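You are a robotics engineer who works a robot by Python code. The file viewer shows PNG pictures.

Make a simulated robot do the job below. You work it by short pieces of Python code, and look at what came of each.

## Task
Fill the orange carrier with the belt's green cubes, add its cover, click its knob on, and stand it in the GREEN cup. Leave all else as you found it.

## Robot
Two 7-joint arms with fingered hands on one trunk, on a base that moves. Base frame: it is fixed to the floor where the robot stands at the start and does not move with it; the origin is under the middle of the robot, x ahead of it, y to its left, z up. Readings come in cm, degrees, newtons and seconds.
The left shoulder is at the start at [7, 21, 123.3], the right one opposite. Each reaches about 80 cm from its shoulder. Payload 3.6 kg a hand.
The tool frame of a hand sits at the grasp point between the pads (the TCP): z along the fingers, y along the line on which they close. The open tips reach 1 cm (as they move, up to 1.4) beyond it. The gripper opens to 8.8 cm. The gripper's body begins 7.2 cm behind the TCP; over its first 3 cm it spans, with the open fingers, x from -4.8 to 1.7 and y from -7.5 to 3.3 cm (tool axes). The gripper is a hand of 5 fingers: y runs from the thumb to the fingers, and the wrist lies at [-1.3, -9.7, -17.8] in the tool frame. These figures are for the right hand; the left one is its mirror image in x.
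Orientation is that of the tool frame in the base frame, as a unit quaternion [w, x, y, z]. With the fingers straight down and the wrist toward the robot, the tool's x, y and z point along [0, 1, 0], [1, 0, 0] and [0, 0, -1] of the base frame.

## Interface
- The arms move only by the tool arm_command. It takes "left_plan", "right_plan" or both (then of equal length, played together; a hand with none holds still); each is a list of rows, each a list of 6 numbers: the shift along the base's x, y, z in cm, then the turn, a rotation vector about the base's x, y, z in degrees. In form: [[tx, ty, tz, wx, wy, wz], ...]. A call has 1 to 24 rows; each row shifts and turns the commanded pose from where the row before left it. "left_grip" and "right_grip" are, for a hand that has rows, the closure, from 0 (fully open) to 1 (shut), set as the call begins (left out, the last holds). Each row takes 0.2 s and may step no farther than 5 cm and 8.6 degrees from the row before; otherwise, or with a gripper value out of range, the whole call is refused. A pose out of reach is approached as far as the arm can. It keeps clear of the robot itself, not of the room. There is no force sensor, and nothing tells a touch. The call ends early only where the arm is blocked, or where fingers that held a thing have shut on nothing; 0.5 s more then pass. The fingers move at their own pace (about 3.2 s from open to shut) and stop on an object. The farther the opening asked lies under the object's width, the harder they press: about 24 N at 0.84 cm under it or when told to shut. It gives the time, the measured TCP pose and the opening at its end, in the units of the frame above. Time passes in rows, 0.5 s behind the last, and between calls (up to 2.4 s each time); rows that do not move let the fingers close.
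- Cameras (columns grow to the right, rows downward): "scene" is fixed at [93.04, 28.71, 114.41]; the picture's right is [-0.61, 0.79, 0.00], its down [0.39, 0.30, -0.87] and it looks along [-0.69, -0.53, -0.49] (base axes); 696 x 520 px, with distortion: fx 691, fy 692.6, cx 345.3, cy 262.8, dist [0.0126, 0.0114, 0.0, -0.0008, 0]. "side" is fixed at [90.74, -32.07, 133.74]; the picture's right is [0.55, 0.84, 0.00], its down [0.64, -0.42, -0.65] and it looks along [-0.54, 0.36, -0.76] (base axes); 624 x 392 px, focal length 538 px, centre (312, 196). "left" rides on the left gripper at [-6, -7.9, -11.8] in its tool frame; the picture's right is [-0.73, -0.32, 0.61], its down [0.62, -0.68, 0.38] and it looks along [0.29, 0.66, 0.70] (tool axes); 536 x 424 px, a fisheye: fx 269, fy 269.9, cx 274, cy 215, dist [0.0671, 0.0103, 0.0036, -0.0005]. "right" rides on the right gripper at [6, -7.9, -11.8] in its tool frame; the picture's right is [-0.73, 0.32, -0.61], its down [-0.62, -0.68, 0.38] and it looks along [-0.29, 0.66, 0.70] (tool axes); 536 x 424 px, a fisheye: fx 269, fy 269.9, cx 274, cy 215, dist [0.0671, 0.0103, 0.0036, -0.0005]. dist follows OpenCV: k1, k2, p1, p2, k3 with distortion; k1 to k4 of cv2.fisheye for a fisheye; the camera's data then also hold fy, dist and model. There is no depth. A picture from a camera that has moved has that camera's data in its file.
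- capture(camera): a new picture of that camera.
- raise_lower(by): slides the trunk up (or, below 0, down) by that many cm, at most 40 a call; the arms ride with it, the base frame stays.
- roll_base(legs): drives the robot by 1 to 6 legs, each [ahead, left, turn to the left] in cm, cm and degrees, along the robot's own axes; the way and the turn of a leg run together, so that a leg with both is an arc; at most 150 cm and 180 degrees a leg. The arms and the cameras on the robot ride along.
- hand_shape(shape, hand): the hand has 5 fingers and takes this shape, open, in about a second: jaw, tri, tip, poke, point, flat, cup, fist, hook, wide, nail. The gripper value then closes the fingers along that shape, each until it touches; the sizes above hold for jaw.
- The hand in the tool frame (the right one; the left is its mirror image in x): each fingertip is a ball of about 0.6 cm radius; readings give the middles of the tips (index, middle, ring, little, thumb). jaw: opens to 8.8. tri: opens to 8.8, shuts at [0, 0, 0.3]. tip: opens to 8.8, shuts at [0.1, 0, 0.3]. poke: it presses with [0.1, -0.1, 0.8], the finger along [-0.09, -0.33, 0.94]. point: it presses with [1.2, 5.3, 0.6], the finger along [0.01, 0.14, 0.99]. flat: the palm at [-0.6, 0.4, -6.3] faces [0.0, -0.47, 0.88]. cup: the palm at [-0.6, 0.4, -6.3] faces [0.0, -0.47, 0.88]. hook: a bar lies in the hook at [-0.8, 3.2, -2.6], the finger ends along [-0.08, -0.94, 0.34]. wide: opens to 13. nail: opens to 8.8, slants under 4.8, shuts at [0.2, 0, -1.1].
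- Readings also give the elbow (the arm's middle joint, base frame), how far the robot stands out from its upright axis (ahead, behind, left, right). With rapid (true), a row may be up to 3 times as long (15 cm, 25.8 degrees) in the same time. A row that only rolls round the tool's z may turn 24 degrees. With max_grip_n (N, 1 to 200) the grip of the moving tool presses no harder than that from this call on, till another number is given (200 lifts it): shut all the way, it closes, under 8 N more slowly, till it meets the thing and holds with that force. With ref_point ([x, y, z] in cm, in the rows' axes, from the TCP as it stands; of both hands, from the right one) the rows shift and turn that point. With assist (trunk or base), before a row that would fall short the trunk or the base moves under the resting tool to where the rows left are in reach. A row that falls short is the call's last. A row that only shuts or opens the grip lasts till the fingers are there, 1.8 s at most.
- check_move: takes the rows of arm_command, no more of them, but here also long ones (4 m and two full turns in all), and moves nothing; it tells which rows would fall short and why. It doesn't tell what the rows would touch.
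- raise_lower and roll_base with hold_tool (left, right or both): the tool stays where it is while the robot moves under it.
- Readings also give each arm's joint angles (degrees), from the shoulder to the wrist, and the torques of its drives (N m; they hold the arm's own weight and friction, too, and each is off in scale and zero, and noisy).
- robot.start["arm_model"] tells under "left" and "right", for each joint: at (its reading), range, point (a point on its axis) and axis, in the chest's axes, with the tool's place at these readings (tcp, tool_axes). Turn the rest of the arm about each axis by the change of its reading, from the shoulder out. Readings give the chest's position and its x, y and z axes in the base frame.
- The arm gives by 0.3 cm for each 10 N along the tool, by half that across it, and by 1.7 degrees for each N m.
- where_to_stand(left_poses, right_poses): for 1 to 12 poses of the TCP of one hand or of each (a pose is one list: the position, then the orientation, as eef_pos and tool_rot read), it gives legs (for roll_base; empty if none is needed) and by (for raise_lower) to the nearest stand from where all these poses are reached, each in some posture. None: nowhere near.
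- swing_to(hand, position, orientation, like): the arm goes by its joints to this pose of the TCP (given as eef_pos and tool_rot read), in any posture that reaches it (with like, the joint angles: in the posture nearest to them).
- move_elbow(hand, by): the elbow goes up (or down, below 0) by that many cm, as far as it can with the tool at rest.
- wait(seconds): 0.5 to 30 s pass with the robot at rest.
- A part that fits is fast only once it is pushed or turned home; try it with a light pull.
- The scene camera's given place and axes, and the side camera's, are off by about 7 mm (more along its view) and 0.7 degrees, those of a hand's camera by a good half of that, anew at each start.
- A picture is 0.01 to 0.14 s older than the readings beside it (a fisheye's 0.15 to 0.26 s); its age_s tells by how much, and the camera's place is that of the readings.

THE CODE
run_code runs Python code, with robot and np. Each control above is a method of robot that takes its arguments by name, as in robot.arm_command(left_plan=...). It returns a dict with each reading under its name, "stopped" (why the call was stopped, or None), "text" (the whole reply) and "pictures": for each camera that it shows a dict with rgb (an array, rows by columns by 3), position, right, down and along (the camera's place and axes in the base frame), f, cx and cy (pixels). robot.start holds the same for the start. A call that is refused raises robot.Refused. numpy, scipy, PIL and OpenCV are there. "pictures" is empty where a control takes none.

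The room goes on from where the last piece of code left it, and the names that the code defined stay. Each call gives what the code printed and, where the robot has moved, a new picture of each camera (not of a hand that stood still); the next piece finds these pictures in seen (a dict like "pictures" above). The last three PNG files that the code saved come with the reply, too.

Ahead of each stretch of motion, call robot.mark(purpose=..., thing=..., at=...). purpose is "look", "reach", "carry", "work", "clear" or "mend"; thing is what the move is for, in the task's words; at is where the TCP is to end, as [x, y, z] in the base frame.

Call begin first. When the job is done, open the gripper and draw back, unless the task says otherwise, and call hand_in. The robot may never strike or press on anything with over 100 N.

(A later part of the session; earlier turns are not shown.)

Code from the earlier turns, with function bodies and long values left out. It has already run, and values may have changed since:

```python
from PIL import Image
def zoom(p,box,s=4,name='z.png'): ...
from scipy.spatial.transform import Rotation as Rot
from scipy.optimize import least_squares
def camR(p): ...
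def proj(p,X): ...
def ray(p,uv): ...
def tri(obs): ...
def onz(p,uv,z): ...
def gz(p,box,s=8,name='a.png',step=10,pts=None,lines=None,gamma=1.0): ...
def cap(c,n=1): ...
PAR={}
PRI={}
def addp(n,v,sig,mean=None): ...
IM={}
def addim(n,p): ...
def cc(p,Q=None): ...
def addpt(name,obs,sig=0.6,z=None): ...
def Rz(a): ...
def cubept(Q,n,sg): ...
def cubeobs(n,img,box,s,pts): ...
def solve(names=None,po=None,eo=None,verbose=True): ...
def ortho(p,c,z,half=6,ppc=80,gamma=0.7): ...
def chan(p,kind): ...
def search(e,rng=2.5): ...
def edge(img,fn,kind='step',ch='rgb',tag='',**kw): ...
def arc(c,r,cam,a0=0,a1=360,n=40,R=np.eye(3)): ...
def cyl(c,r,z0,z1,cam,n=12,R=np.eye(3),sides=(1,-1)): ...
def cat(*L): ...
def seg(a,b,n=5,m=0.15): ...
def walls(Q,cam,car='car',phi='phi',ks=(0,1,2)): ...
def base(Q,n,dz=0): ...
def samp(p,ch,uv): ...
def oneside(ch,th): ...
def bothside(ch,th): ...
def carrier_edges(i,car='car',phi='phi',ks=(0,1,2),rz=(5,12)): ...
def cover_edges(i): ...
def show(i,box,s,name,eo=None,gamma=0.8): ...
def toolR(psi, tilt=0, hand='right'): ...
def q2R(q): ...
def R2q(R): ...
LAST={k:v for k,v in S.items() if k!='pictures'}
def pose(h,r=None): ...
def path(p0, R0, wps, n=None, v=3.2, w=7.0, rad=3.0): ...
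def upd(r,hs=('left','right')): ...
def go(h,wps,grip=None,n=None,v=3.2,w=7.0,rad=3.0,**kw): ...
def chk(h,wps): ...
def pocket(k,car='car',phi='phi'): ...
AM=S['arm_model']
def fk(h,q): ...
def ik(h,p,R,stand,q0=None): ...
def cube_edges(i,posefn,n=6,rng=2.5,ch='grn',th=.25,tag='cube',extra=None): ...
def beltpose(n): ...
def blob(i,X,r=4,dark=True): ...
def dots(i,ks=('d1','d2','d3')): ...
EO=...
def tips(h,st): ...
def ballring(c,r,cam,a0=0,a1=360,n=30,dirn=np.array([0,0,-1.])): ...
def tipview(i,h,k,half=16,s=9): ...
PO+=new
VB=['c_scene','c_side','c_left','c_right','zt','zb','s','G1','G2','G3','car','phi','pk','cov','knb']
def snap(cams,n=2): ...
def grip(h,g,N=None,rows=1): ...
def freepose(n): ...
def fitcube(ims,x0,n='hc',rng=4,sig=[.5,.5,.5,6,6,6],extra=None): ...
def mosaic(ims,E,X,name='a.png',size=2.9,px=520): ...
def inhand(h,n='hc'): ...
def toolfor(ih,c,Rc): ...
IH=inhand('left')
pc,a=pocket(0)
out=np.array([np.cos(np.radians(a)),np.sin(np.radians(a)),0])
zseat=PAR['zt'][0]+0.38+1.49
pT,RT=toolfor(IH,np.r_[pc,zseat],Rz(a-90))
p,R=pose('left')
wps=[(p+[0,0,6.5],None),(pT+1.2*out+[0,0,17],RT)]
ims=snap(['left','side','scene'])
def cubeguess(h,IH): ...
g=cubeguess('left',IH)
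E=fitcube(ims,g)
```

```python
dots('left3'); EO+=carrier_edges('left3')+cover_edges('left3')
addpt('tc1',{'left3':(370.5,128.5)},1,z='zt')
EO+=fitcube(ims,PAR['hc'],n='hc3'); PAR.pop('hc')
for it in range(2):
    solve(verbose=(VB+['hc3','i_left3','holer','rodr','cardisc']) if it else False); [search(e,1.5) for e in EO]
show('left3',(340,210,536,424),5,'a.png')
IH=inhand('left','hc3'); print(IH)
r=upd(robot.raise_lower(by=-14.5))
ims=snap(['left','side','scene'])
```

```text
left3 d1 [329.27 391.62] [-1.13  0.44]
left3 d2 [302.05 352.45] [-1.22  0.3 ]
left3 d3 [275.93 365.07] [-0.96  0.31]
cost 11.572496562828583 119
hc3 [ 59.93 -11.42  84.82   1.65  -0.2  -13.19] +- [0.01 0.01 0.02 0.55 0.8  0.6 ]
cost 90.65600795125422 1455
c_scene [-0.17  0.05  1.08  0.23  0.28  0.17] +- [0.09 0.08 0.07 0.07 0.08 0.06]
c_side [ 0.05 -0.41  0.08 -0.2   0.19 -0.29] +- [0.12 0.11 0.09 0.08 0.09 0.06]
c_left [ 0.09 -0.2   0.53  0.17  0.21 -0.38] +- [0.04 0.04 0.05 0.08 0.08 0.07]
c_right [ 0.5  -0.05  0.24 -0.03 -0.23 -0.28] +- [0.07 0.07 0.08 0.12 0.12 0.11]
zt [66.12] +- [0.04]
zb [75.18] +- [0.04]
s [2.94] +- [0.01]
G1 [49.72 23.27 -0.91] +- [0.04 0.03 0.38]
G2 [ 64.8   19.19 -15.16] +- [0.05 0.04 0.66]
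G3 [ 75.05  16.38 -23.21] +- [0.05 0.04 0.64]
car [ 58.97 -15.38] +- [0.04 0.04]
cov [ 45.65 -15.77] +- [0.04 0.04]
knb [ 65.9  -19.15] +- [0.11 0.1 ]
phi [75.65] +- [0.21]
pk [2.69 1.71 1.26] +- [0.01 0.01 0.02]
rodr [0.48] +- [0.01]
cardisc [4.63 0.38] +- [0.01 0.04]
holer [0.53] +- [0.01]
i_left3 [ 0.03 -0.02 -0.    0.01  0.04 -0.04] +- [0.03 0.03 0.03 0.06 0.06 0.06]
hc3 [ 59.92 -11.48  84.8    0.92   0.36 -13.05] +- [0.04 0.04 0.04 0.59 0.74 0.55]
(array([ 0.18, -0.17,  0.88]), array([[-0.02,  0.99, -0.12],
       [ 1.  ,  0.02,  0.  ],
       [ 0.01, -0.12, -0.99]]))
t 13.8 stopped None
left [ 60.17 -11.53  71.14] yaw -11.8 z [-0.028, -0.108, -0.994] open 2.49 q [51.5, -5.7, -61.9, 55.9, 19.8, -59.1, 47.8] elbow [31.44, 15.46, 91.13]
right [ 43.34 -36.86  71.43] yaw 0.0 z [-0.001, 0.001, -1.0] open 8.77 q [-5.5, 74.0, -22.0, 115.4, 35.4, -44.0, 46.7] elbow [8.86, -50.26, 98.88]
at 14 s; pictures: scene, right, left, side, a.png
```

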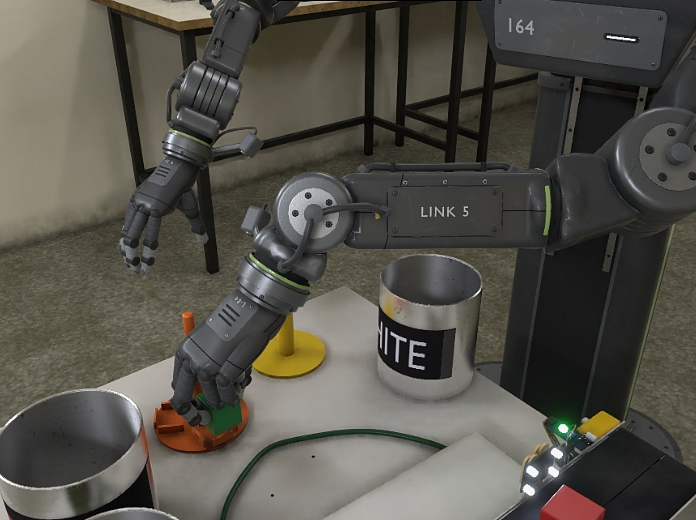

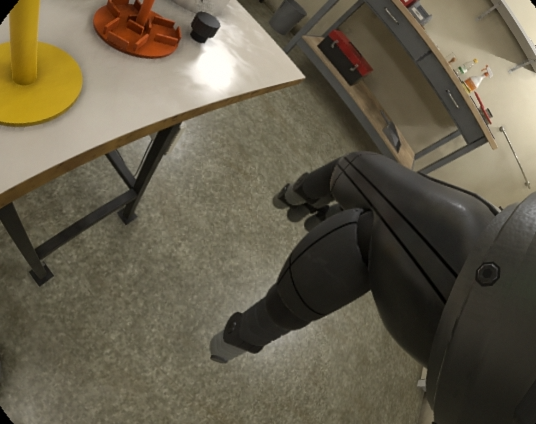

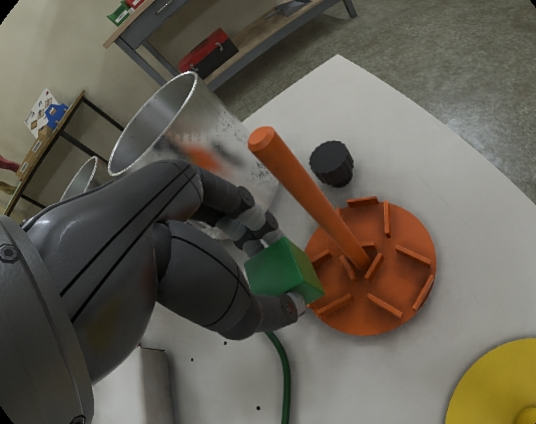

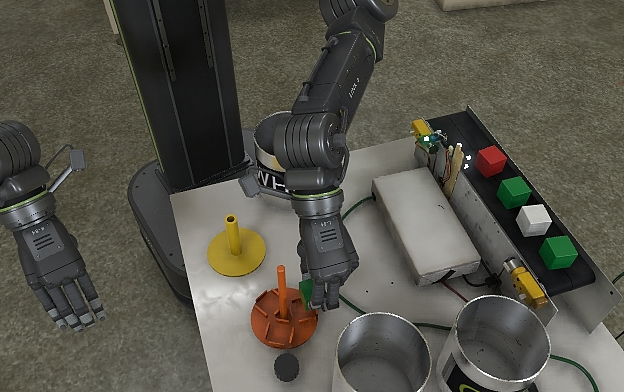

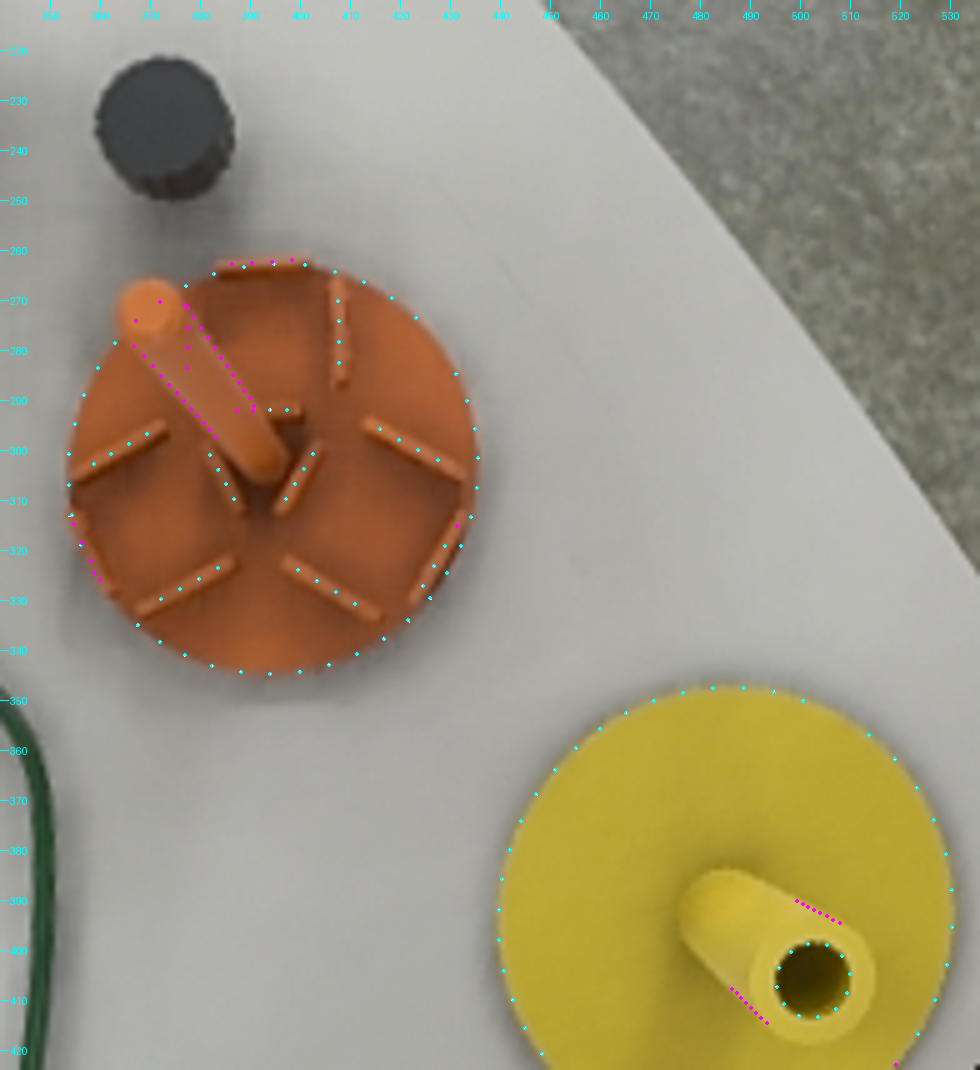

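```python
addim('right4',cap('right',2))['st']=dict(LAST)
dots('left4'); EO+=carrier_edges('left4')+cover_edges('left4')+carrier_edges('right4',ks=(1,2),rz=(3,5))[1:]+cover_edges('right4')
solve(['i_left4','i_right4'],[o for o in PO if o[0] in('left4',)],[e for e in EO if e['img'] in('left4','right4')])
g=cubeguess('left',IH); print(g)
E=fitcube(ims,g,n='hc4'); EO+=E
for it in range(2):
    solve(verbose=(VB+['hc4','i_left4']) if it else False); [search(e,1.5) for e in EO]
mosaic(ims,E,PAR['hc4'][:3]); show('left4',(230,110,450,345),4.5,'b.png'); show('right4',(85,0,235,70),8,'c.png',gamma=.6)
print(inhand('left','hc4'),pocket(0))
```

```text
left4 d1 [258.39 408.2 ] [2.18 0.41]
left4 d2 [226.28 341.76] [ 2.71 -1.22]
left4 d3 [192.09 359.77] [1.71 0.11]
cost 35.98839400468343 180
i_left4 [-0.08 -0.03 -0.02  0.   -0.16  0.01] +- [0.02 0.02 0.02 0.06 0.06 0.05]
i_right4 [-0.02 -0.01 -0.01  0.05 -0.05 -0.03] +- [0.03 0.03 0.03 0.06 0.06 0.06]
[ 60.01 -11.42  70.25   0.76   0.38 -13.05]
cost 5.215575652683828 88
hc4 [ 59.91 -11.37  70.38  -0.19   2.21 -14.16] +- [0.01 0.01 0.02 0.6  1.03 0.68]
cost 125.20925587348489 1725
c_scene [-0.24  0.06  1.04  0.24  0.34  0.17] +- [0.09 0.08 0.07 0.07 0.08 0.05]
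c_side [ 0.05 -0.39  0.02 -0.18  0.18 -0.25] +- [0.12 0.1  0.08 0.08 0.08 0.06]
c_left [ 0.07 -0.22  0.5   0.16  0.21 -0.35] +- [0.04 0.04 0.04 0.07 0.07 0.06]
c_right [ 0.45 -0.07  0.2  -0.1  -0.22 -0.29] +- [0.06 0.06 0.07 0.1  0.1  0.1 ]
zt [66.09] +- [0.04]
zb [75.16] +- [0.04]
s [2.94] +- [0.01]
G1 [49.72 23.28 -0.95] +- [0.04 0.03 0.38]
G2 [ 64.82  19.18 -15.19] +- [0.04 0.04 0.66]
G3 [ 75.08  16.37 -23.26] +- [0.05 0.04 0.64]
car [ 58.96 -15.4 ] +- [0.04 0.03]
cov [ 45.61 -15.78] +- [0.04 0.03]
knb [ 65.88 -19.17] +- [0.11 0.1 ]
phi [75.64] +- [0.19]
pk [2.67 1.71 1.26] +- [0.01 0.01 0.02]
i_left4 [-0.05 -0.02 -0.    0.   -0.1  -0.02] +- [0.03 0.03 0.03 0.07 0.06 0.06]
hc4 [ 59.9  -11.38  70.37  -0.24   2.02 -14.17] +- [0.04 0.03 0.04 0.63 1.   0.7 ]
(array([ 0.17, -0.29,  0.76]), array([[-0.04,  0.99, -0.1 ],
       [ 1.  ,  0.04,  0.03],
       [ 0.03, -0.1 , -0.99]])) (array([ 59.62, -12.81]), np.float64(75.63610689020942))
at 14 s; pictures: a.png, b.png, c.png
```

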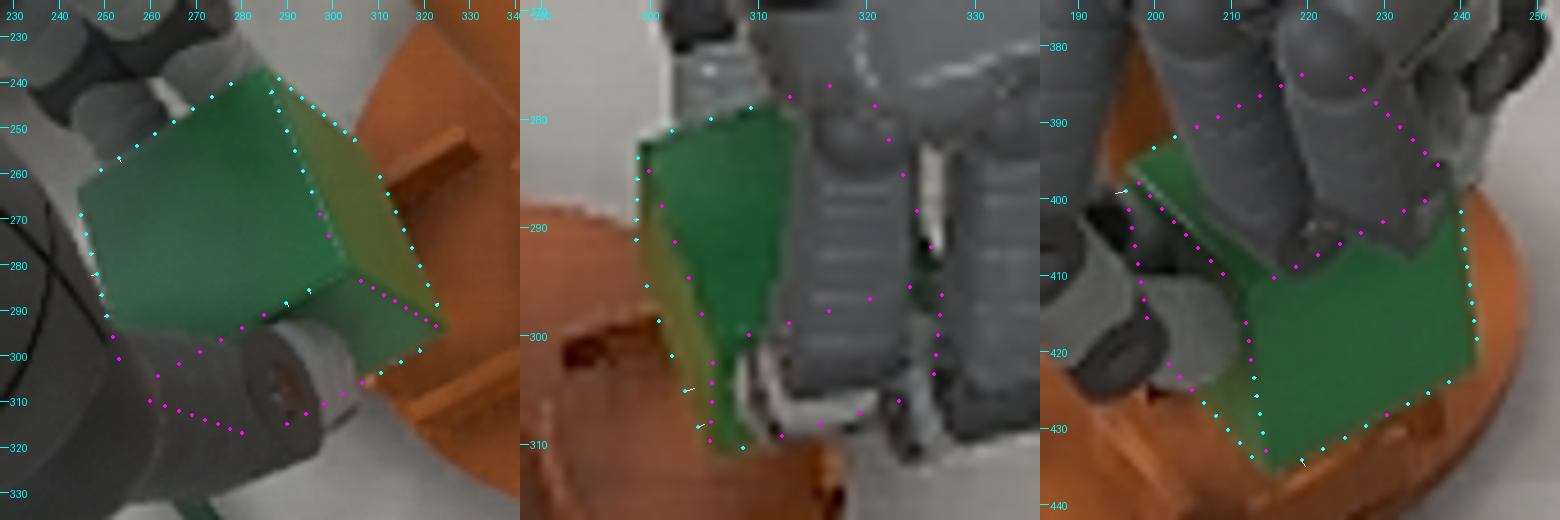

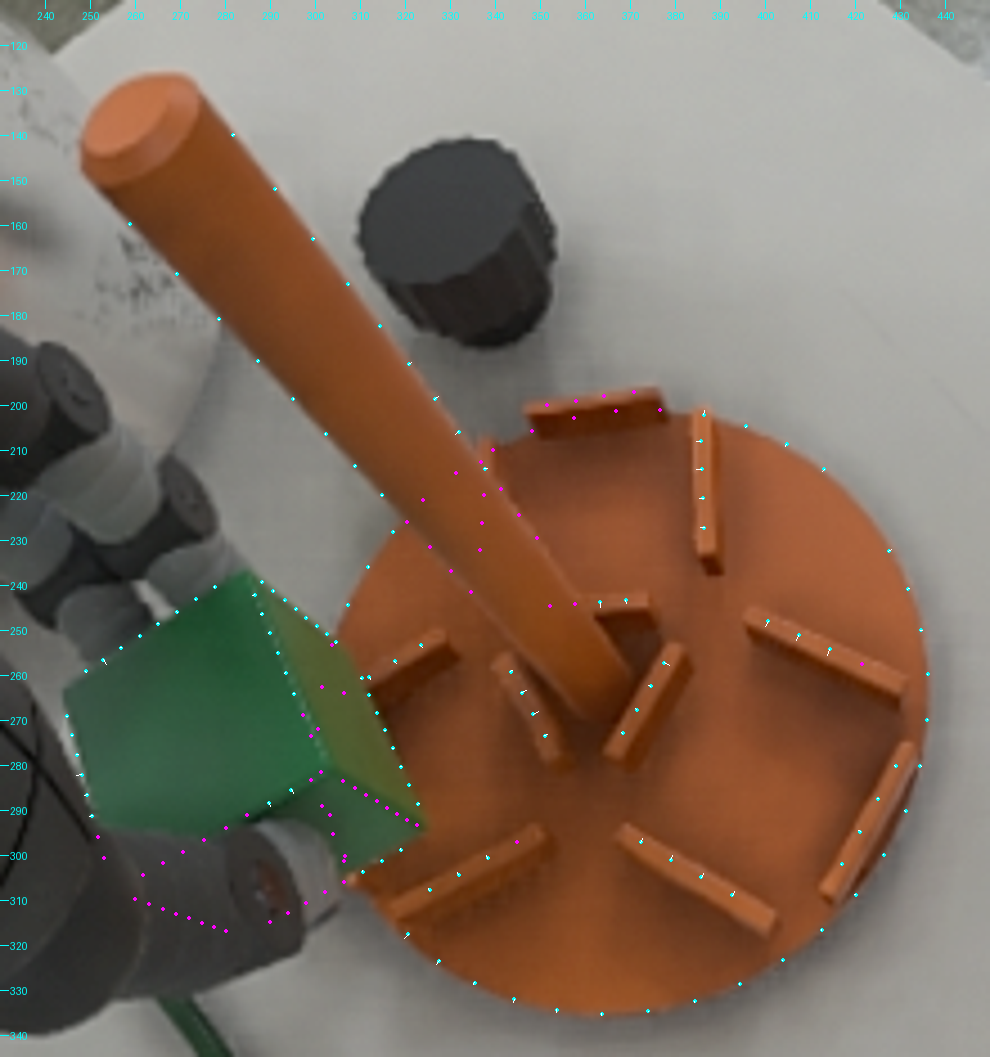

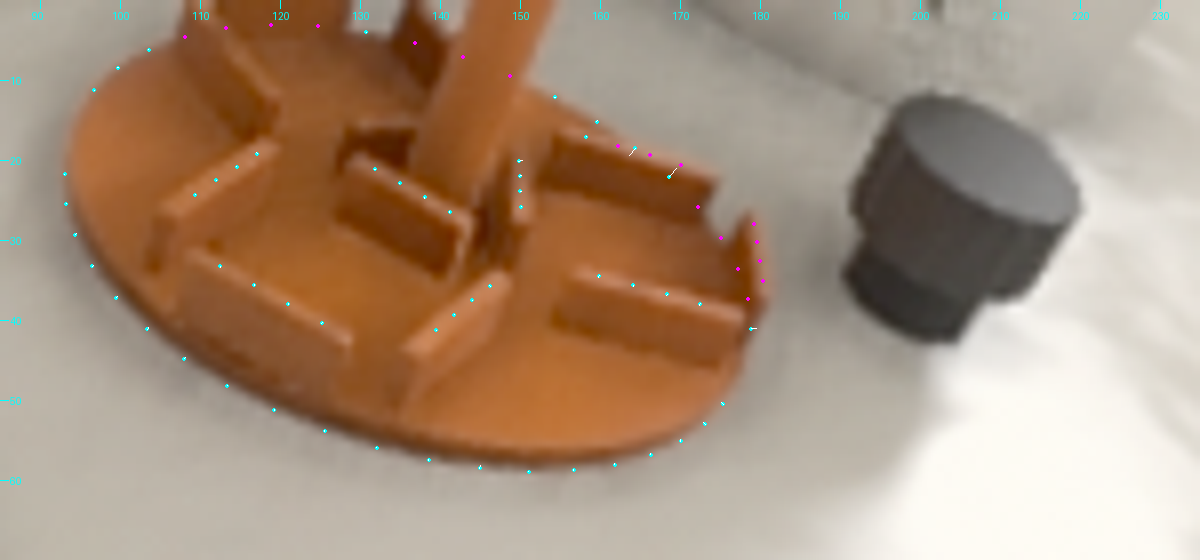

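```python
def rel(h,d,rv=(0,0,0),n=2,grip=None,**kw):
    w={1:[1],2:[.6,.4],3:[.4,.4,.2]}.get(n,[1/n]*n)
    a={h+'_plan':[[float(x*k) for x in np.r_[d,rv]] for k in w]}
    if grip is not None: a[h+'_grip']=grip
    return upd(robot.arm_command(**a,**kw),(h,))
def local(i,ks=(0,1,2),car='car',phi='phi',rz=(5,12)):
    # place one hand picture against the carrier
    for g in (3.5,1.5):
        E=carrier_edges(i,car,phi,ks,rz); [search(e,g if e['kind']!='ridge' else min(g,2.5)) for e in E]
        PRI['i_'+i]=(np.zeros(6),np.array([.07]*3+[.1]*3)); solve(['i_'+i],[],E,verbose=g==1.5)
    return E
def offs(k,n='hc',car='car',phi='phi'):
    pc,a=pocket(k,car,phi); c,R=freepose(n)(PAR); b=c-R[:,2]*1.48
    print('bottom minus pocket',b[:2]-pc,'over floor',round(b[2]-PAR['zt'][0]-.38,2),'yaw',round((PAR[n][5]-a+45)%90-45,1),'tilt',PAR[n][3:5]); return b[:2]-pc
rel('left',[-0.26,-1.42,-1.25],n=3)
ims=snap(['left','side','scene']); E0=local(ims[0])
IH=inhand('left','hc4') if False else IH
E=fitcube(ims,cubeguess('left',IH)); offs(0); mosaic(ims,E+E0,PAR['hc'][:3]-[0,0,1],size=3.6)
```

```text
t 14.9 stopped None
left [ 59.8  -12.83  69.92] yaw -11.8 z [-0.028, -0.108, -0.994] open 2.48 q [53.9, -7.7, -68.2, 50.8, 22.7, -55.3, 51.8] elbow [31.91, 14.36, 92.18]
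cost 11.595327035652323 62
i_left5 [-0.08  0.14 -0.01 -0.07 -0.04 -0.04] +- [0.03 0.03 0.04 0.09 0.09 0.09]
cost 8.330718021357171 78
hc [ 59.65 -12.68  69.08  -0.25  -0.25 -13.24] +- [0.02 0.02 0.02 0.73 1.14 0.91]
bottom minus pocket [0.04 0.12] over floor 1.13 yaw 1.1 tilt [-0.25 -0.25]
at 15 s; pictures: scene, left, side, a.png
```

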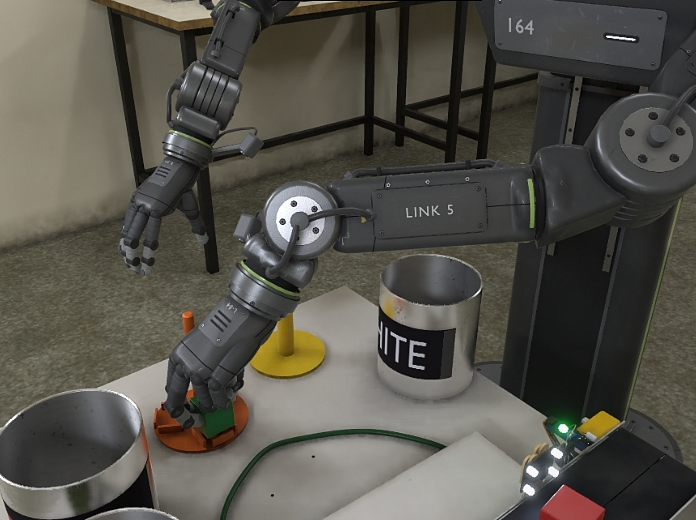

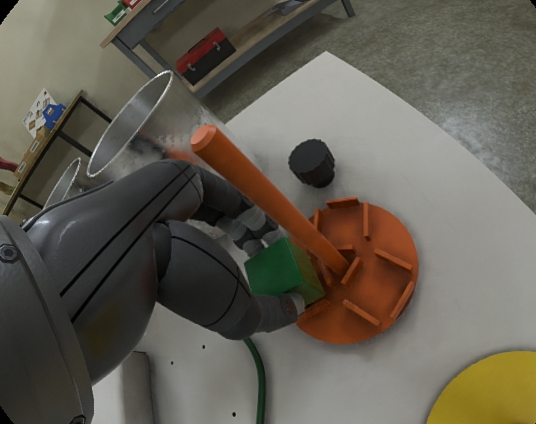

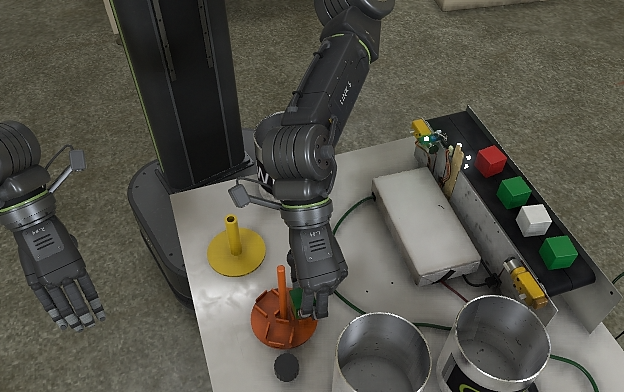

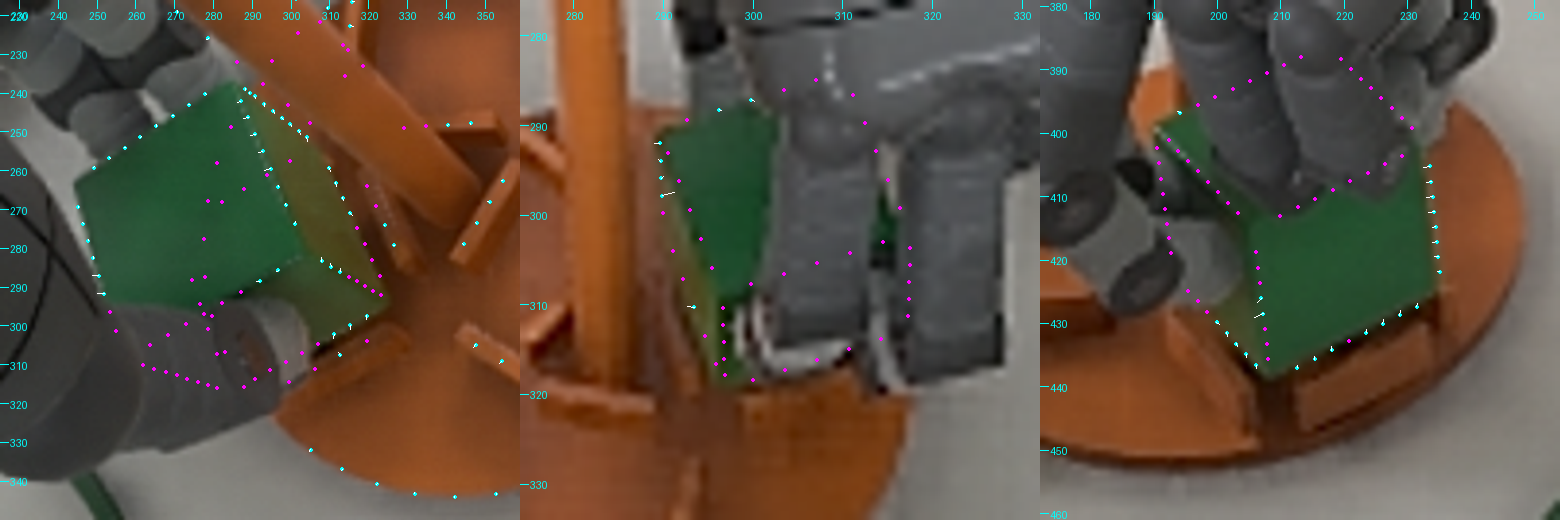

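```python
upd(robot.arm_command(left_plan=[[-0.02,-0.09,-0.1,0,0,-0.5],[0,0,-.3,0,0,0],[0,0,-.4,0,0,0],[0,0,-.3,0,0,0]]),('left',))
print(LAST['left_joint torques'],LAST['left_fingertips'])
ims=snap(['left','side','scene']); E0=local(ims[0],ks=(1,2))
E=fitcube(ims,cubeguess('left',IH)); offs(0); mosaic(ims,E+E0,PAR['hc'][:3]-[0,0,1],size=3.6)
```

```text
t 16.0 stopped None
left [ 60.   -12.97  68.85] yaw -12.4 z [-0.03, -0.103, -0.994] open 2.48 q [57.2, -7.6, -76.7, 48.0, 28.7, -51.3, 55.4] elbow [32.29, 14.16, 93.18]
[15.52, -3.46, 3.61, 2.86, -0.2, 0.37, 0.07] [[-0.77, 1.75, 0.39], [0.72, 1.76, 0.25], [2.13, -0.39, -5.53], [3.09, -0.51, -5.88], [0.06, -2.02, 0.21]]
cost 1.613911150414499 20
i_left6 [-0.   -0.03  0.01  0.01 -0.   -0.  ] +- [0.04 0.03 0.05 0.09 0.09 0.1 ]
cost 5.498614464507153 53
hc [ 59.53 -13.14  68.29  -0.53   2.4  -14.28] +- [0.02 0.02 0.03 0.89 1.44 1.17]
bottom minus pocket [-0.15 -0.35] over floor 0.34 yaw 0.1 tilt [-0.53  2.4 ]
at 16 s; pictures: scene, left, side, a.png
```

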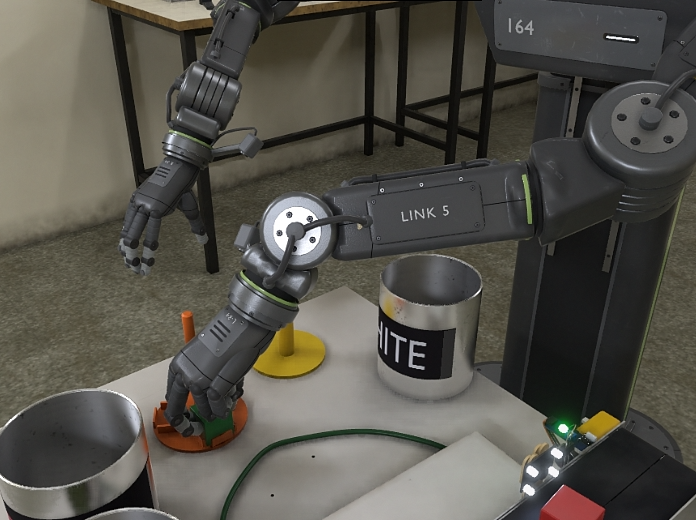

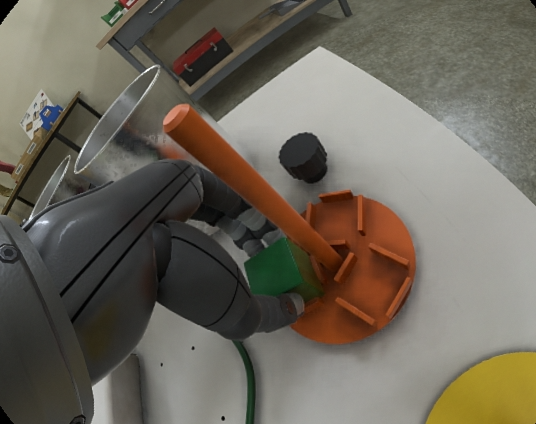

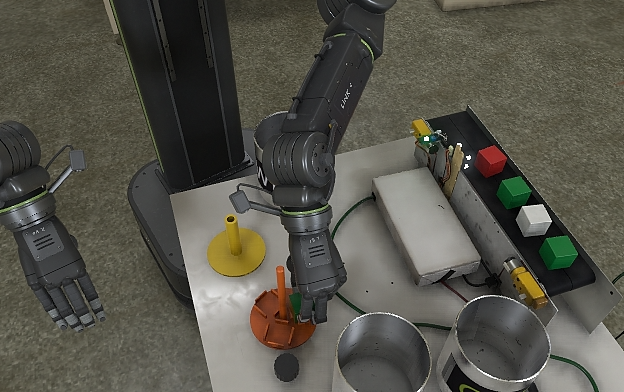

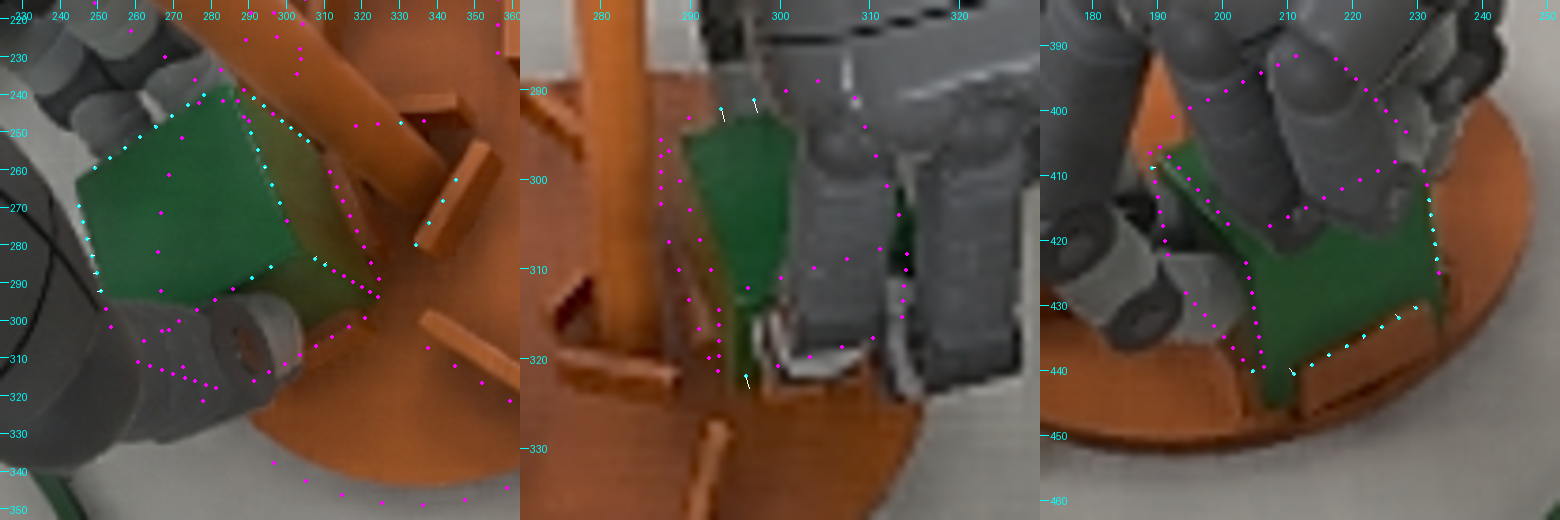

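```python
def car6_edges(i,n,ks=(0,1,2),rz=(5,12),rng=2.5,extra=None):
    pf=freepose(n)
    def rod(Q,c): b,R=pf(Q); return cyl(b,Q['rodr'][0],rz[0],rz[1],c,R=R)
    def disc(Q,c): b,R=pf(Q); return cat(arc(b,Q['cardisc'][0],c,-80,80,24,R),arc(b+R[:,2]*Q['cardisc'][1],Q['cardisc'][0],c,90,270,24,R))
    def wl(Q,c):
        b,R=pf(Q); X,T=walls({'pk':Q['pk'],'zt':[0],'car':[0,0],'phi':[0]},c,ks=ks); return b+X@R.T,T@R.T
    ex=(lambda f:f) if extra is None else (lambda f:(lambda p,m,n:f(p,m,n)&extra(p,m,n)))
    E=[edge(i,rod,tag='rod',mask=ex(oneside('org',.55)),rng=rng),edge(i,disc,tag='cardisc',mask=ex(oneside('org',.5)),rng=rng)]
    if ks: E.append(edge(i,wl,'ridge','rg',tag='walls',mask=ex(bothside('org',.55)),rng=rng))
    return E
def fitcar(ims,x0,ks,rngs=(5,3,1.5),n='c6',sig=[.5,.5,.2,3,3,8],rz=(5,12)):
    addp(n,x0,sig); hs=['i_'+i for i in ims if 'i_'+i in PAR]
    for h in hs: PAR[h]=np.zeros(6); PRI[h]=(np.zeros(6),np.array([.07]*3+[.1]*3))
    for g in rngs:
        E=[]
        for i in ims: E+=car6_edges(i,n,ks,rz,rng=g if 'i_'+i in PAR else min(g,3))
        solve([n]+hs,[],E,verbose=g==rngs[-1])
    return E
E0=fitcar(ims,np.r_[PAR['car'],PAR['zt'],0,0,PAR['phi']+2],(1,2),(6,4,3,1.5))
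mosaic(ims,E0,PAR['c6'][:3]+[0,0,2],size=5.5,px=600)
```

```text
cost 21.46332796422018 199
c6 [ 58.95 -15.5   66.11   0.19   0.15  75.64] +- [0.02 0.02 0.02 0.11 0.17 0.37]
i_left6 [-0.1   0.17 -0.01 -0.06 -0.02 -0.02] +- [0.03 0.03 0.03 0.09 0.09 0.09]
at 16 s; pictures: a.png
```

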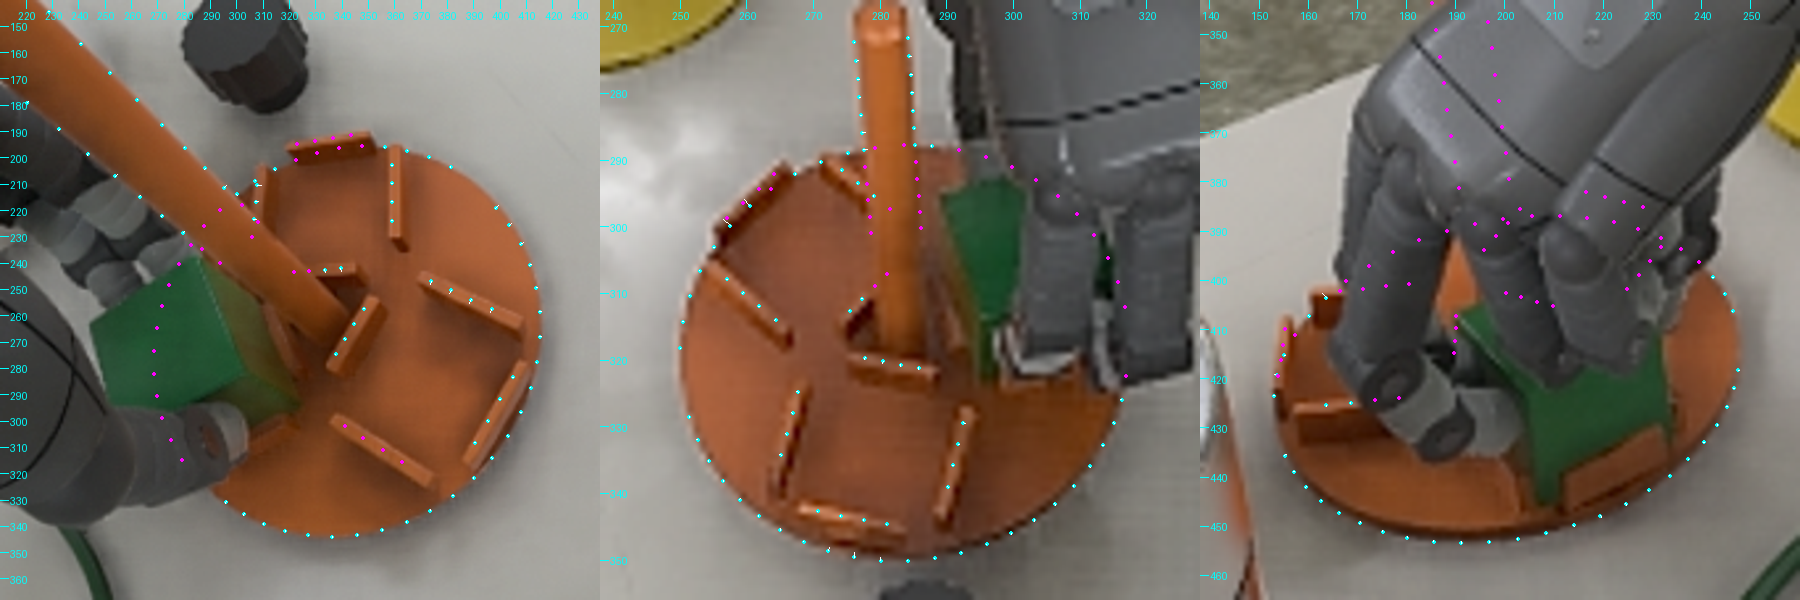

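```python
robot.mark(purpose='clear',thing='first green cube',at=[60.2,-12,88.5])
grip('left',0.5)
upd(robot.arm_command(left_plan=[[0,0.05,.8,0,0,0],[.1,.35,1.3,0,0,0],[.15,.6,1.0,0,0,0]]),('left',))
upd(robot.raise_lower(by=16.5)); print(LAST['chest position'])
ims=snap(['left','side','scene','right'])
print('laptop',tri([(cc('left1'),np.array([104.5,124.5])),(cc('left2'),np.array([91,121.])),(cc('left0'),np.array([104,154.]))]))
print('laptop near',onz(cc('left2'),(56,196),80),ray(cc('left2'),(56,196)))
for uv in [(97,390),(97,422),(125,362),(123,422)]: print('blue',ray(cc('left0'),uv),onz(cc('left0'),uv,0))
print('stand leg',onz(cc('left1'),(250,257),0),onz(cc('left1'),(195,222),60))
```

```text
t 17.9 stopped None
left [ 59.95 -12.96  68.86] yaw -12.4 z [-0.03, -0.103, -0.994] open 4.36 q [57.2, -7.5, -76.7, 48.2, 28.6, -51.4, 55.5] elbow [32.74, 14.02, 92.84]
[[-0.82, 2.8, 0.43], [0.7, 2.71, 0.2], [2.15, -0.61, -4.73], [3.09, -0.62, -5.4], [-0.01, -2.88, 0.24]]
t 19.1 stopped None
left [ 60.01 -11.98  71.88] yaw -12.4 z [-0.03, -0.103, -0.994] open 4.36 q [63.1, -2.7, -83.4, 56.5, 35.4, -54.4, 60.3] elbow [34.46, 16.96, 95.62]
t 21.8 stopped None
left [ 59.94 -11.89  88.4 ] yaw -12.4 z [-0.03, -0.103, -0.994] open 4.36 q [63.3, -2.7, -83.6, 56.4, 35.7, -54.4, 60.4] elbow [34.58, 16.54, 111.88]
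right [ 43.41 -36.71  87.83] yaw 0.0 z [-0.001, 0.001, -1.0] open 8.77 q [-5.9, 74.0, -21.6, 115.6, 35.4, -44.2, 46.6] elbow [8.8, -50.04, 115.37]
[0.32, -0.2, 125.16]
laptop (array([126.77,  59.44,  81.48]), [array([-0.9, -0.1]), array([-0.2, -0.5]), array([1.1, 0.4])])
laptop near [100.57  69.59  80.  ] (array([42.16, 18.53, 89.53]), array([ 0.75,  0.65, -0.12]))
blue (array([38.37,  5.18, 95.61]), array([ 0.23,  0.92, -0.33])) [105.61 273.26   0.  ]
blue (array([38.37,  5.18, 95.61]), array([ 0.13,  0.93, -0.33])) [ 77.51 277.34   0.  ]
blue (array([38.37,  5.18, 95.61]), array([ 0.31,  0.86, -0.4 ])) [112.29 208.6    0.  ]
blue (array([38.37,  5.18, 95.61]), array([ 0.13,  0.91, -0.4 ])) [ 69.   220.99   0.  ]
stand leg [114.82  64.94   0.  ] [84.85 45.53 60.  ]
at 22 s; pictures: scene, right, left, side
```

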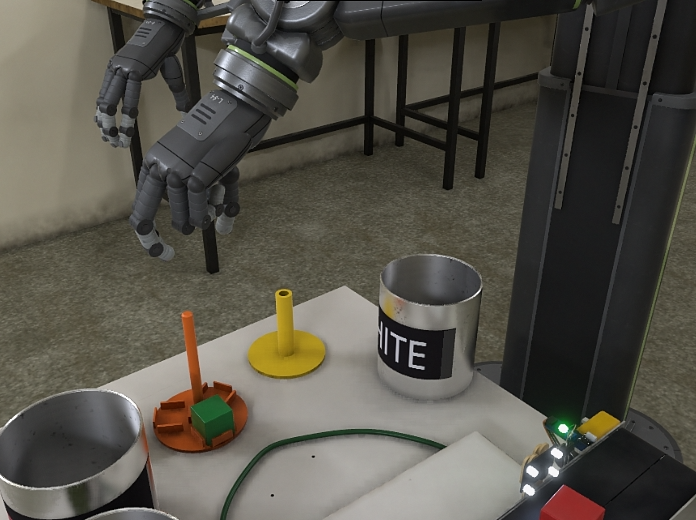

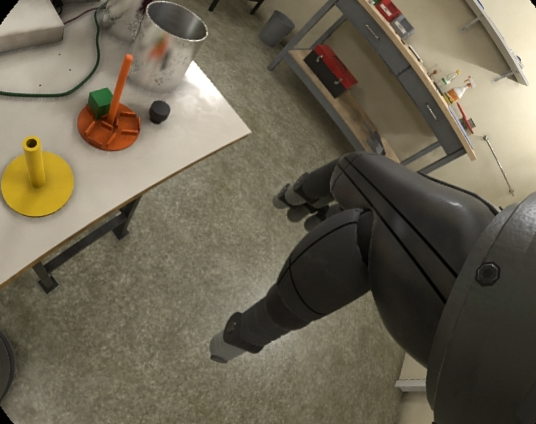

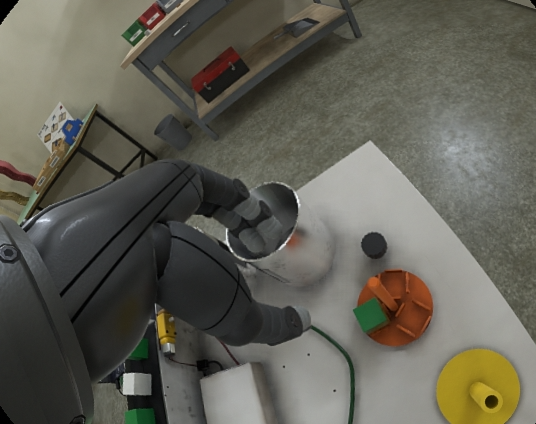

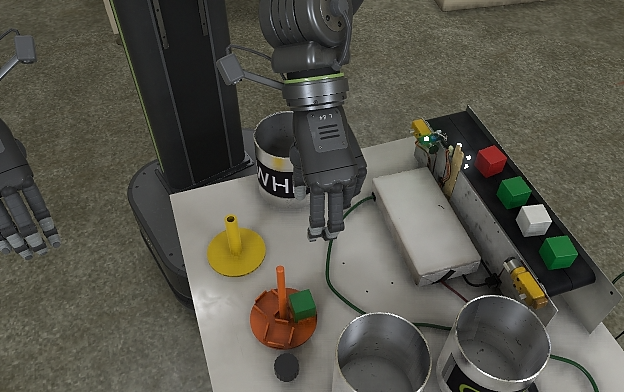

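```python
E0=fitcar(ims,PAR['c6'],(1,2),(4,2.5,1.5),sig=[.5,.5,.02,.05,.05,8])
def iksw(h,p,R,stand,sw):
    C=Rz(stand[2]); pc=C.T@(np.array(p)-[stand[0],stand[1],stand[3]]); Rc=C.T@R; rg=np.array(AM[h]['range'])
    def swv(pts):
        s,e,w=pts[1],pts[3],pts[5]; a=(w-s)/np.linalg.norm(w-s); d=np.array([0,0,-1.]); d=d-(d@a)*a; d/=np.linalg.norm(d); o=np.cross(d,a); return np.degrees(np.arctan2((e-s)@o,(e-s)@d))
    def r(q):
        a,B,pts,_=fk(h,q); return np.r_[a-pc,np.degrees(Rot.from_matrix(B@Rc.T).as_rotvec())*.3,0.1*(swv(pts)-sw)]
    best=None
    for q0 in ([20,40,-40,90,0,-50,90],[40,40,-60,70,70,-50,0]):
        s=least_squares(r,q0,bounds=(rg[:,0],rg[:,1]))
        if best is None or s.cost<best.cost: best=s
    return np.round(best.x).astype(int).tolist(),round(float(np.linalg.norm(best.fun)),1)
for st in [(10.5,13,20,125),(12,17,20,125)]:
    print(st)
    for p,R in [([56.4,-16.2,68.8],toolR(-74.5,6)),([55,-16,80],toolR(-74.5,6)),([75.1,16.4,77.4],toolR(66.7,6)),([65.9,-19.2,68.3],toolR(70)),([45.6,-15.8,73.5],toolR(0)),([50,-15.8,87],toolR(10)),([79.7,1.1,80],toolR(30))]:
        print(p,[iksw('right',p,R,st,sw) for sw in (0,30,60)])
```

```text
cost 17.183040206619417 323
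c6 [ 58.95 -15.48  66.12   0.17   0.14  75.76] +- [0.01 0.01 0.01 0.05 0.05 0.31]
i_left7 [ 0.07 -0.   -0.03 -0.01  0.09 -0.02] +- [0.05 0.05 0.06 0.08 0.08 0.09]
i_right7 [ 0.04  0.03  0.04 -0.06  0.03  0.02] +- [0.06 0.05 0.06 0.08 0.07 0.09]
(10.5, 13, 20, 125)
[56.4, -16.2, 68.8] [([-7, -4, 27, 88, -36, -64, 81], 0.0), ([-13, 16, 5, 88, -22, -74, 101], 0.0), ([-10, 36, -18, 88, -5, -79, 122], 0.0)]
[55, -16, 80] [([-11, -6, 27, 114, -32, -81, 68], 0.2), ([-20, 7, 18, 115, -23, -81, 82], 2.0), ([-28, 34, 4, 115, -5, -81, 109], 3.2)]
[75.1, 16.4, 77.4] [([45, 6, 6, 28, 38, -61, -68], 0.0), ([46, 13, -24, 28, 64, -55, -62], 0.0), ([51, 18, -54, 28, 92, -48, -60], 0.0)]
[65.9, -19.2, 68.3] [([31, 34, 35, 11, 46, -68, -120], 0.5), ([30, 36, 10, 11, 71, -66, -118], 0.5), ([30, 39, -18, 11, 99, -63, -118], 0.5)]
[45.6, -15.8, 73.5] [([-14, -23, 61, 112, 30, -61, -52], 0.4), ([-32, -10, 41, 113, 30, -49, -29], 0.0), ([-44, 11, 23, 113, 21, -37, 5], 0.0)]
[50, -15.8, 87] [([-17, -11, 53, 132, 30, -81, -37], 1.4), ([-29, 3, 44, 131, 36, -75, -21], 0.0), ([129, 147, -147, 131, 38, -54, 13], 1.2)]
[79.7, 1.1, 80] [([30, 11, 18, 58, 21, -59, -36], 0.0), ([29, 25, -9, 58, 38, -52, -21], 0.0), ([36, 38, -38, 58, 55, -41, -7], 0.0)]
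(12, 17, 20, 125)
[56.4, -16.2, 68.8] [([-7, -5, 36, 89, -33, -59, 72], 0.0), ([-16, 13, 14, 89, -22, -69, 94], 0.0), ([-17, 34, -7, 89, -7, -74, 115], 0.0)]
[55, -16, 80] [([-11, -8, 36, 115, -28, -77, 60], 0.0), ([-22, 9, 23, 115, -19, -81, 79], 1.1), ([-32, 32, 11, 116, -4, -81, 104], 2.0)]
[75.1, 16.4, 77.4] [([36, 7, 10, 45, 37, -69, -67], 0.0), ([37, 18, -18, 45, 61, -60, -58], 0.0), ([43, 27, -49, 45, 86, -49, -54], 0.0)]
[65.9, -19.2, 68.3] [([28, 37, 40, 11, 45, -69, -123], 1.0), ([27, 39, 14, 11, 70, -67, -121], 1.0), ([27, 41, -13, 11, 97, -65, -121], 1.0)]
[45.6, -15.8, 73.5] [([-5, -22, 77, 110, 33, -69, -65], 0.0), ([-28, -12, 52, 110, 39, -54, -42], 0.0), ([-44, 6, 33, 110, 36, -39, -15], 0.0)]
[50, -15.8, 87] [([-18, -9, 60, 129, 37, -81, -41], 2.0), ([128, 147, -142, 127, 45, -58, 6], 4.6), ([123, 147, -141, 128, 45, -50, 7], 1.9)]
[79.7, 1.1, 80] [([26, 12, 23, 63, 23, -63, -41], 0.0), ([24, 27, -2, 63, 40, -54, -25], 0.0), ([29, 42, -31, 63, 56, -42, -11], 0.0)]
at 22 s; pictures: none, as the robot has not moved
```

```python
# lowest knuckles of the curled fingers, from the earlier scene picture
p3,R3=pose('left',IM['scene3']['st'])
for uv,x in [((202,259),2.4),((217,253),3.6)]:
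    o,d=ray(cc('scene3'),uv); o=R3.T@(o-p3); d=R3.T@d; print('knuckle',o+d*(x-o[0])/d[0])
ST=np.array([11,14,20.])
RG2=toolR(74.8,5)
pr=Rz(-ST[2])@(np.r_[PAR['G2'][:2],84]-np.r_[ST[:2],0]); Rr=Rz(-ST[2])@RG2; print(pr)
robot.mark(purpose='reach',thing='second green cube',at=[64.8,19.2,77.5])
upd(robot.hand_shape(shape='tri',hand='right'),())
lp=path(*pose('left'),[([41,24,89],toolR(-5,0,'left'))],n=14); rp=path(*pose('right'),[(pr,Rr)],n=14)
upd(robot.arm_command(left_plan=lp,right_plan=rp,right_grip=0.48))
leg=(Rz(-10)@np.r_[ST[:2],0])[:2]/0.995
r=upd(robot.roll_base(legs=[[float(leg[0]),float(leg[1]),20]])); print(r['text'])
ims=snap(['right','side','scene'])
```

```text
knuckle [ 2.4   1.1  -2.42]
knuckle [ 3.6   0.46 -3.39]
[ 52.35 -13.54  84.  ]
t 22.7 stopped None
t 27.0 stopped None
left [40.98 24.13 88.99] yaw -5.2 z [-0.003, 0.0, -1.0] open 4.36 q [48.7, 71.6, -85.3, 129.3, 19.8, -56.5, 74.0] elbow [16.49, 49.29, 117.15]
right [ 52.11 -13.55  84.27] yaw 54.7 z [-0.069, 0.047, -0.997] open 4.53 q [34.8, 36.7, -49.0, 86.2, 68.1, -55.1, -25.1] elbow [23.04, -37.52, 105.29]
t 29.2 stopped None
left [41.28 50.39 89.17] yaw 14.8 z [-0.001, -0.002, -1.0] open 4.36 q [48.7, 71.6, -85.3, 129.4, 19.8, -56.5, 74.1] elbow [9.48, 65.55, 117.3]
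right [64.55 18.74 84.25] yaw 74.6 z [-0.082, 0.021, -0.996] open 4.53 q [34.8, 36.6, -49.0, 86.2, 68.1, -55.1, -25.2] elbow [45.49, -13.86, 105.17]
t: 29.2
left_eef_pos: [41.28, 50.39, 89.17]
left_tool_rot: [0.0, 0.61, 0.792, -0.001]
left_opening: 4.36
left_shape: tri
left_fingertips: [[-0.82, 2.8, 0.43], [0.74, 2.83, 0.3], [2.15, -0.61, -4.73], [3.03, -0.6, -5.22], [-0.01, -2.88, 0.24]]
left_joint angles: [48.7, 71.6, -85.3, 129.4, 19.8, -56.5, 74.1]
left_joint torques: [7.52, 4.22, 4.86, 2.41, -0.26, 0.16, -0.02]
left_elbow: [9.48, 65.55, 117.3]
right_eef_pos: [64.55, 18.74, 84.25]
right_tool_rot: [-0.042, 0.134, 0.99, 0.005]
right_opening: 4.53
right_shape: tri
right_fingertips: [[0.68, 2.95, 0.38], [-0.65, 2.86, 0.34], [-2.13, -0.62, -4.72], [-3.17, -0.61, -5.16], [-0.06, -2.82, 0.3]]
right_joint angles: [34.8, 36.6, -49.0, 86.2, 68.1, -55.1, -25.2]
right_joint torques: [9.27, 2.1, 3.87, 3.69, 0.39, 0.49, -0.01]
right_elbow: [45.49, -13.86, 105.17]
trunk travel left (down, up): [-78.8, 15.2]
robot x, y, heading: [10.95, 13.89, 20.0]
stands out: [57.9, 26.7, 55.8, 45.5]
chest position: [11.07, 13.82, 125.18]
chest axes: [[0.94, 0.3411, -0.0019], [-0.3411, 0.94, 0.0001], [0.0018, 0.0006, 1.0]]
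at 29 s; pictures: scene, right, left, side
```

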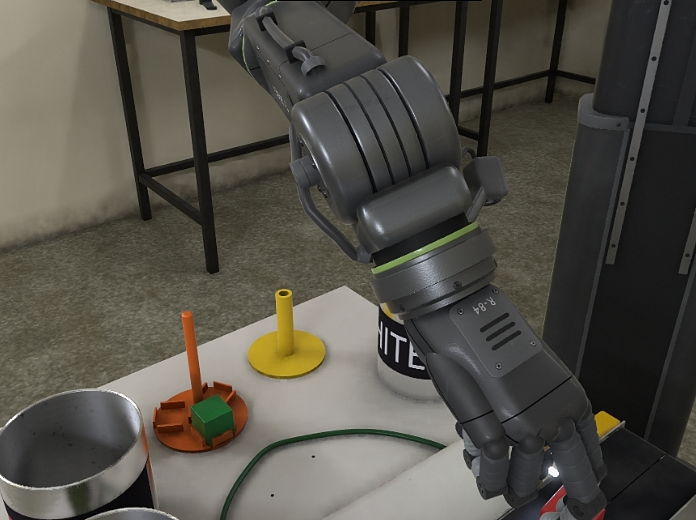

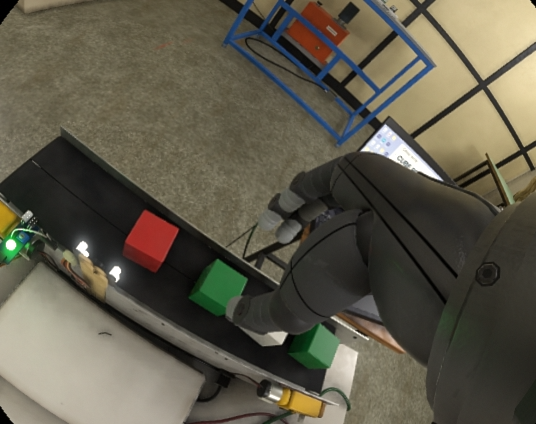

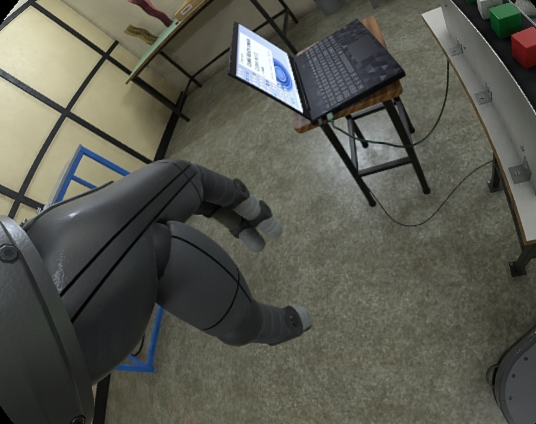

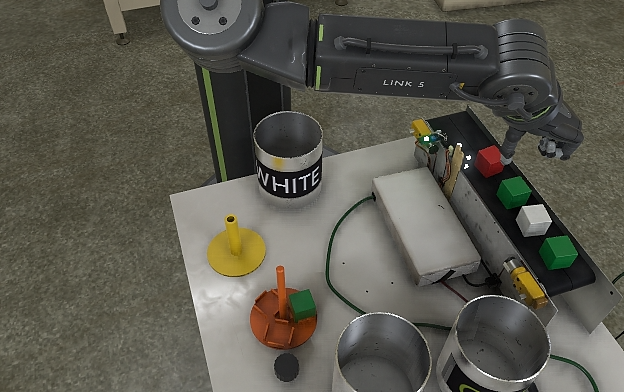

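```python
i=ims[0]; PRI['i_'+i]=(np.zeros(6),np.array([.15]*3+[.12]*3))
for g in(4,2):
    E=cube_edges(i,beltpose('G2'),rng=g)+cube_edges(i,beltpose('G3'),rng=g)+cube_edges(i,beltpose('R'),ch='org',th=.5,rng=g)
    solve(['i_'+i],[],E)
m,d=blob(i,PAR['led'],8,False); print(m,d)
show(i,(100,190,360,390),4,'a.png',E); E8=E
L=[(i,'right',0),(i,'right',1),(i,'right',4),(ims[1],'right',4)]
Image.fromarray(np.hstack([tipview(*a) for a in L])).save('b.png')
pg=np.r_[PAR['G2'][:2],77.45]
def yawpath(p0,p1,y0,y1,t,n): return [(np.array(p0)+(np.array(p1)-np.array(p0))*k/n,toolR(y0+(y1-y0)*k/n,t)) for k in range(1,n+1)]
chk('right',[(pg,RG2),(pg+[0,0,5],None)]+yawpath(pg+[0,0,5],[52,-10,76],74.8,-74.5,5,10)+[([55,-16.5,71],None),([56.4,-16.2,68.8],None)])
```

```text
cost 11.231662080178026 138
i_right8 [ 0.11  0.01  0.02 -0.    0.07 -0.06] +- [0.05 0.04 0.04 0.11 0.11 0.07]
cost 9.108139137539702 142
i_right8 [ 0.12  0.02  0.03 -0.    0.07 -0.05] +- [0.05 0.04 0.04 0.11 0.11 0.07]
[ 10.92 244.85] [0.79 0.64]
every row is in reach
right fingertips at the last pose, as now bent (base frame): [[57.9, -18.7, 68.5], [56.5, -19.1, 68.4], [53.8, -16.2, 73.3], [52.8, -16.4, 73.7], [55.6, -13.3, 68.5]]
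at 29 s; pictures: scene, side, a.png, b.png
```

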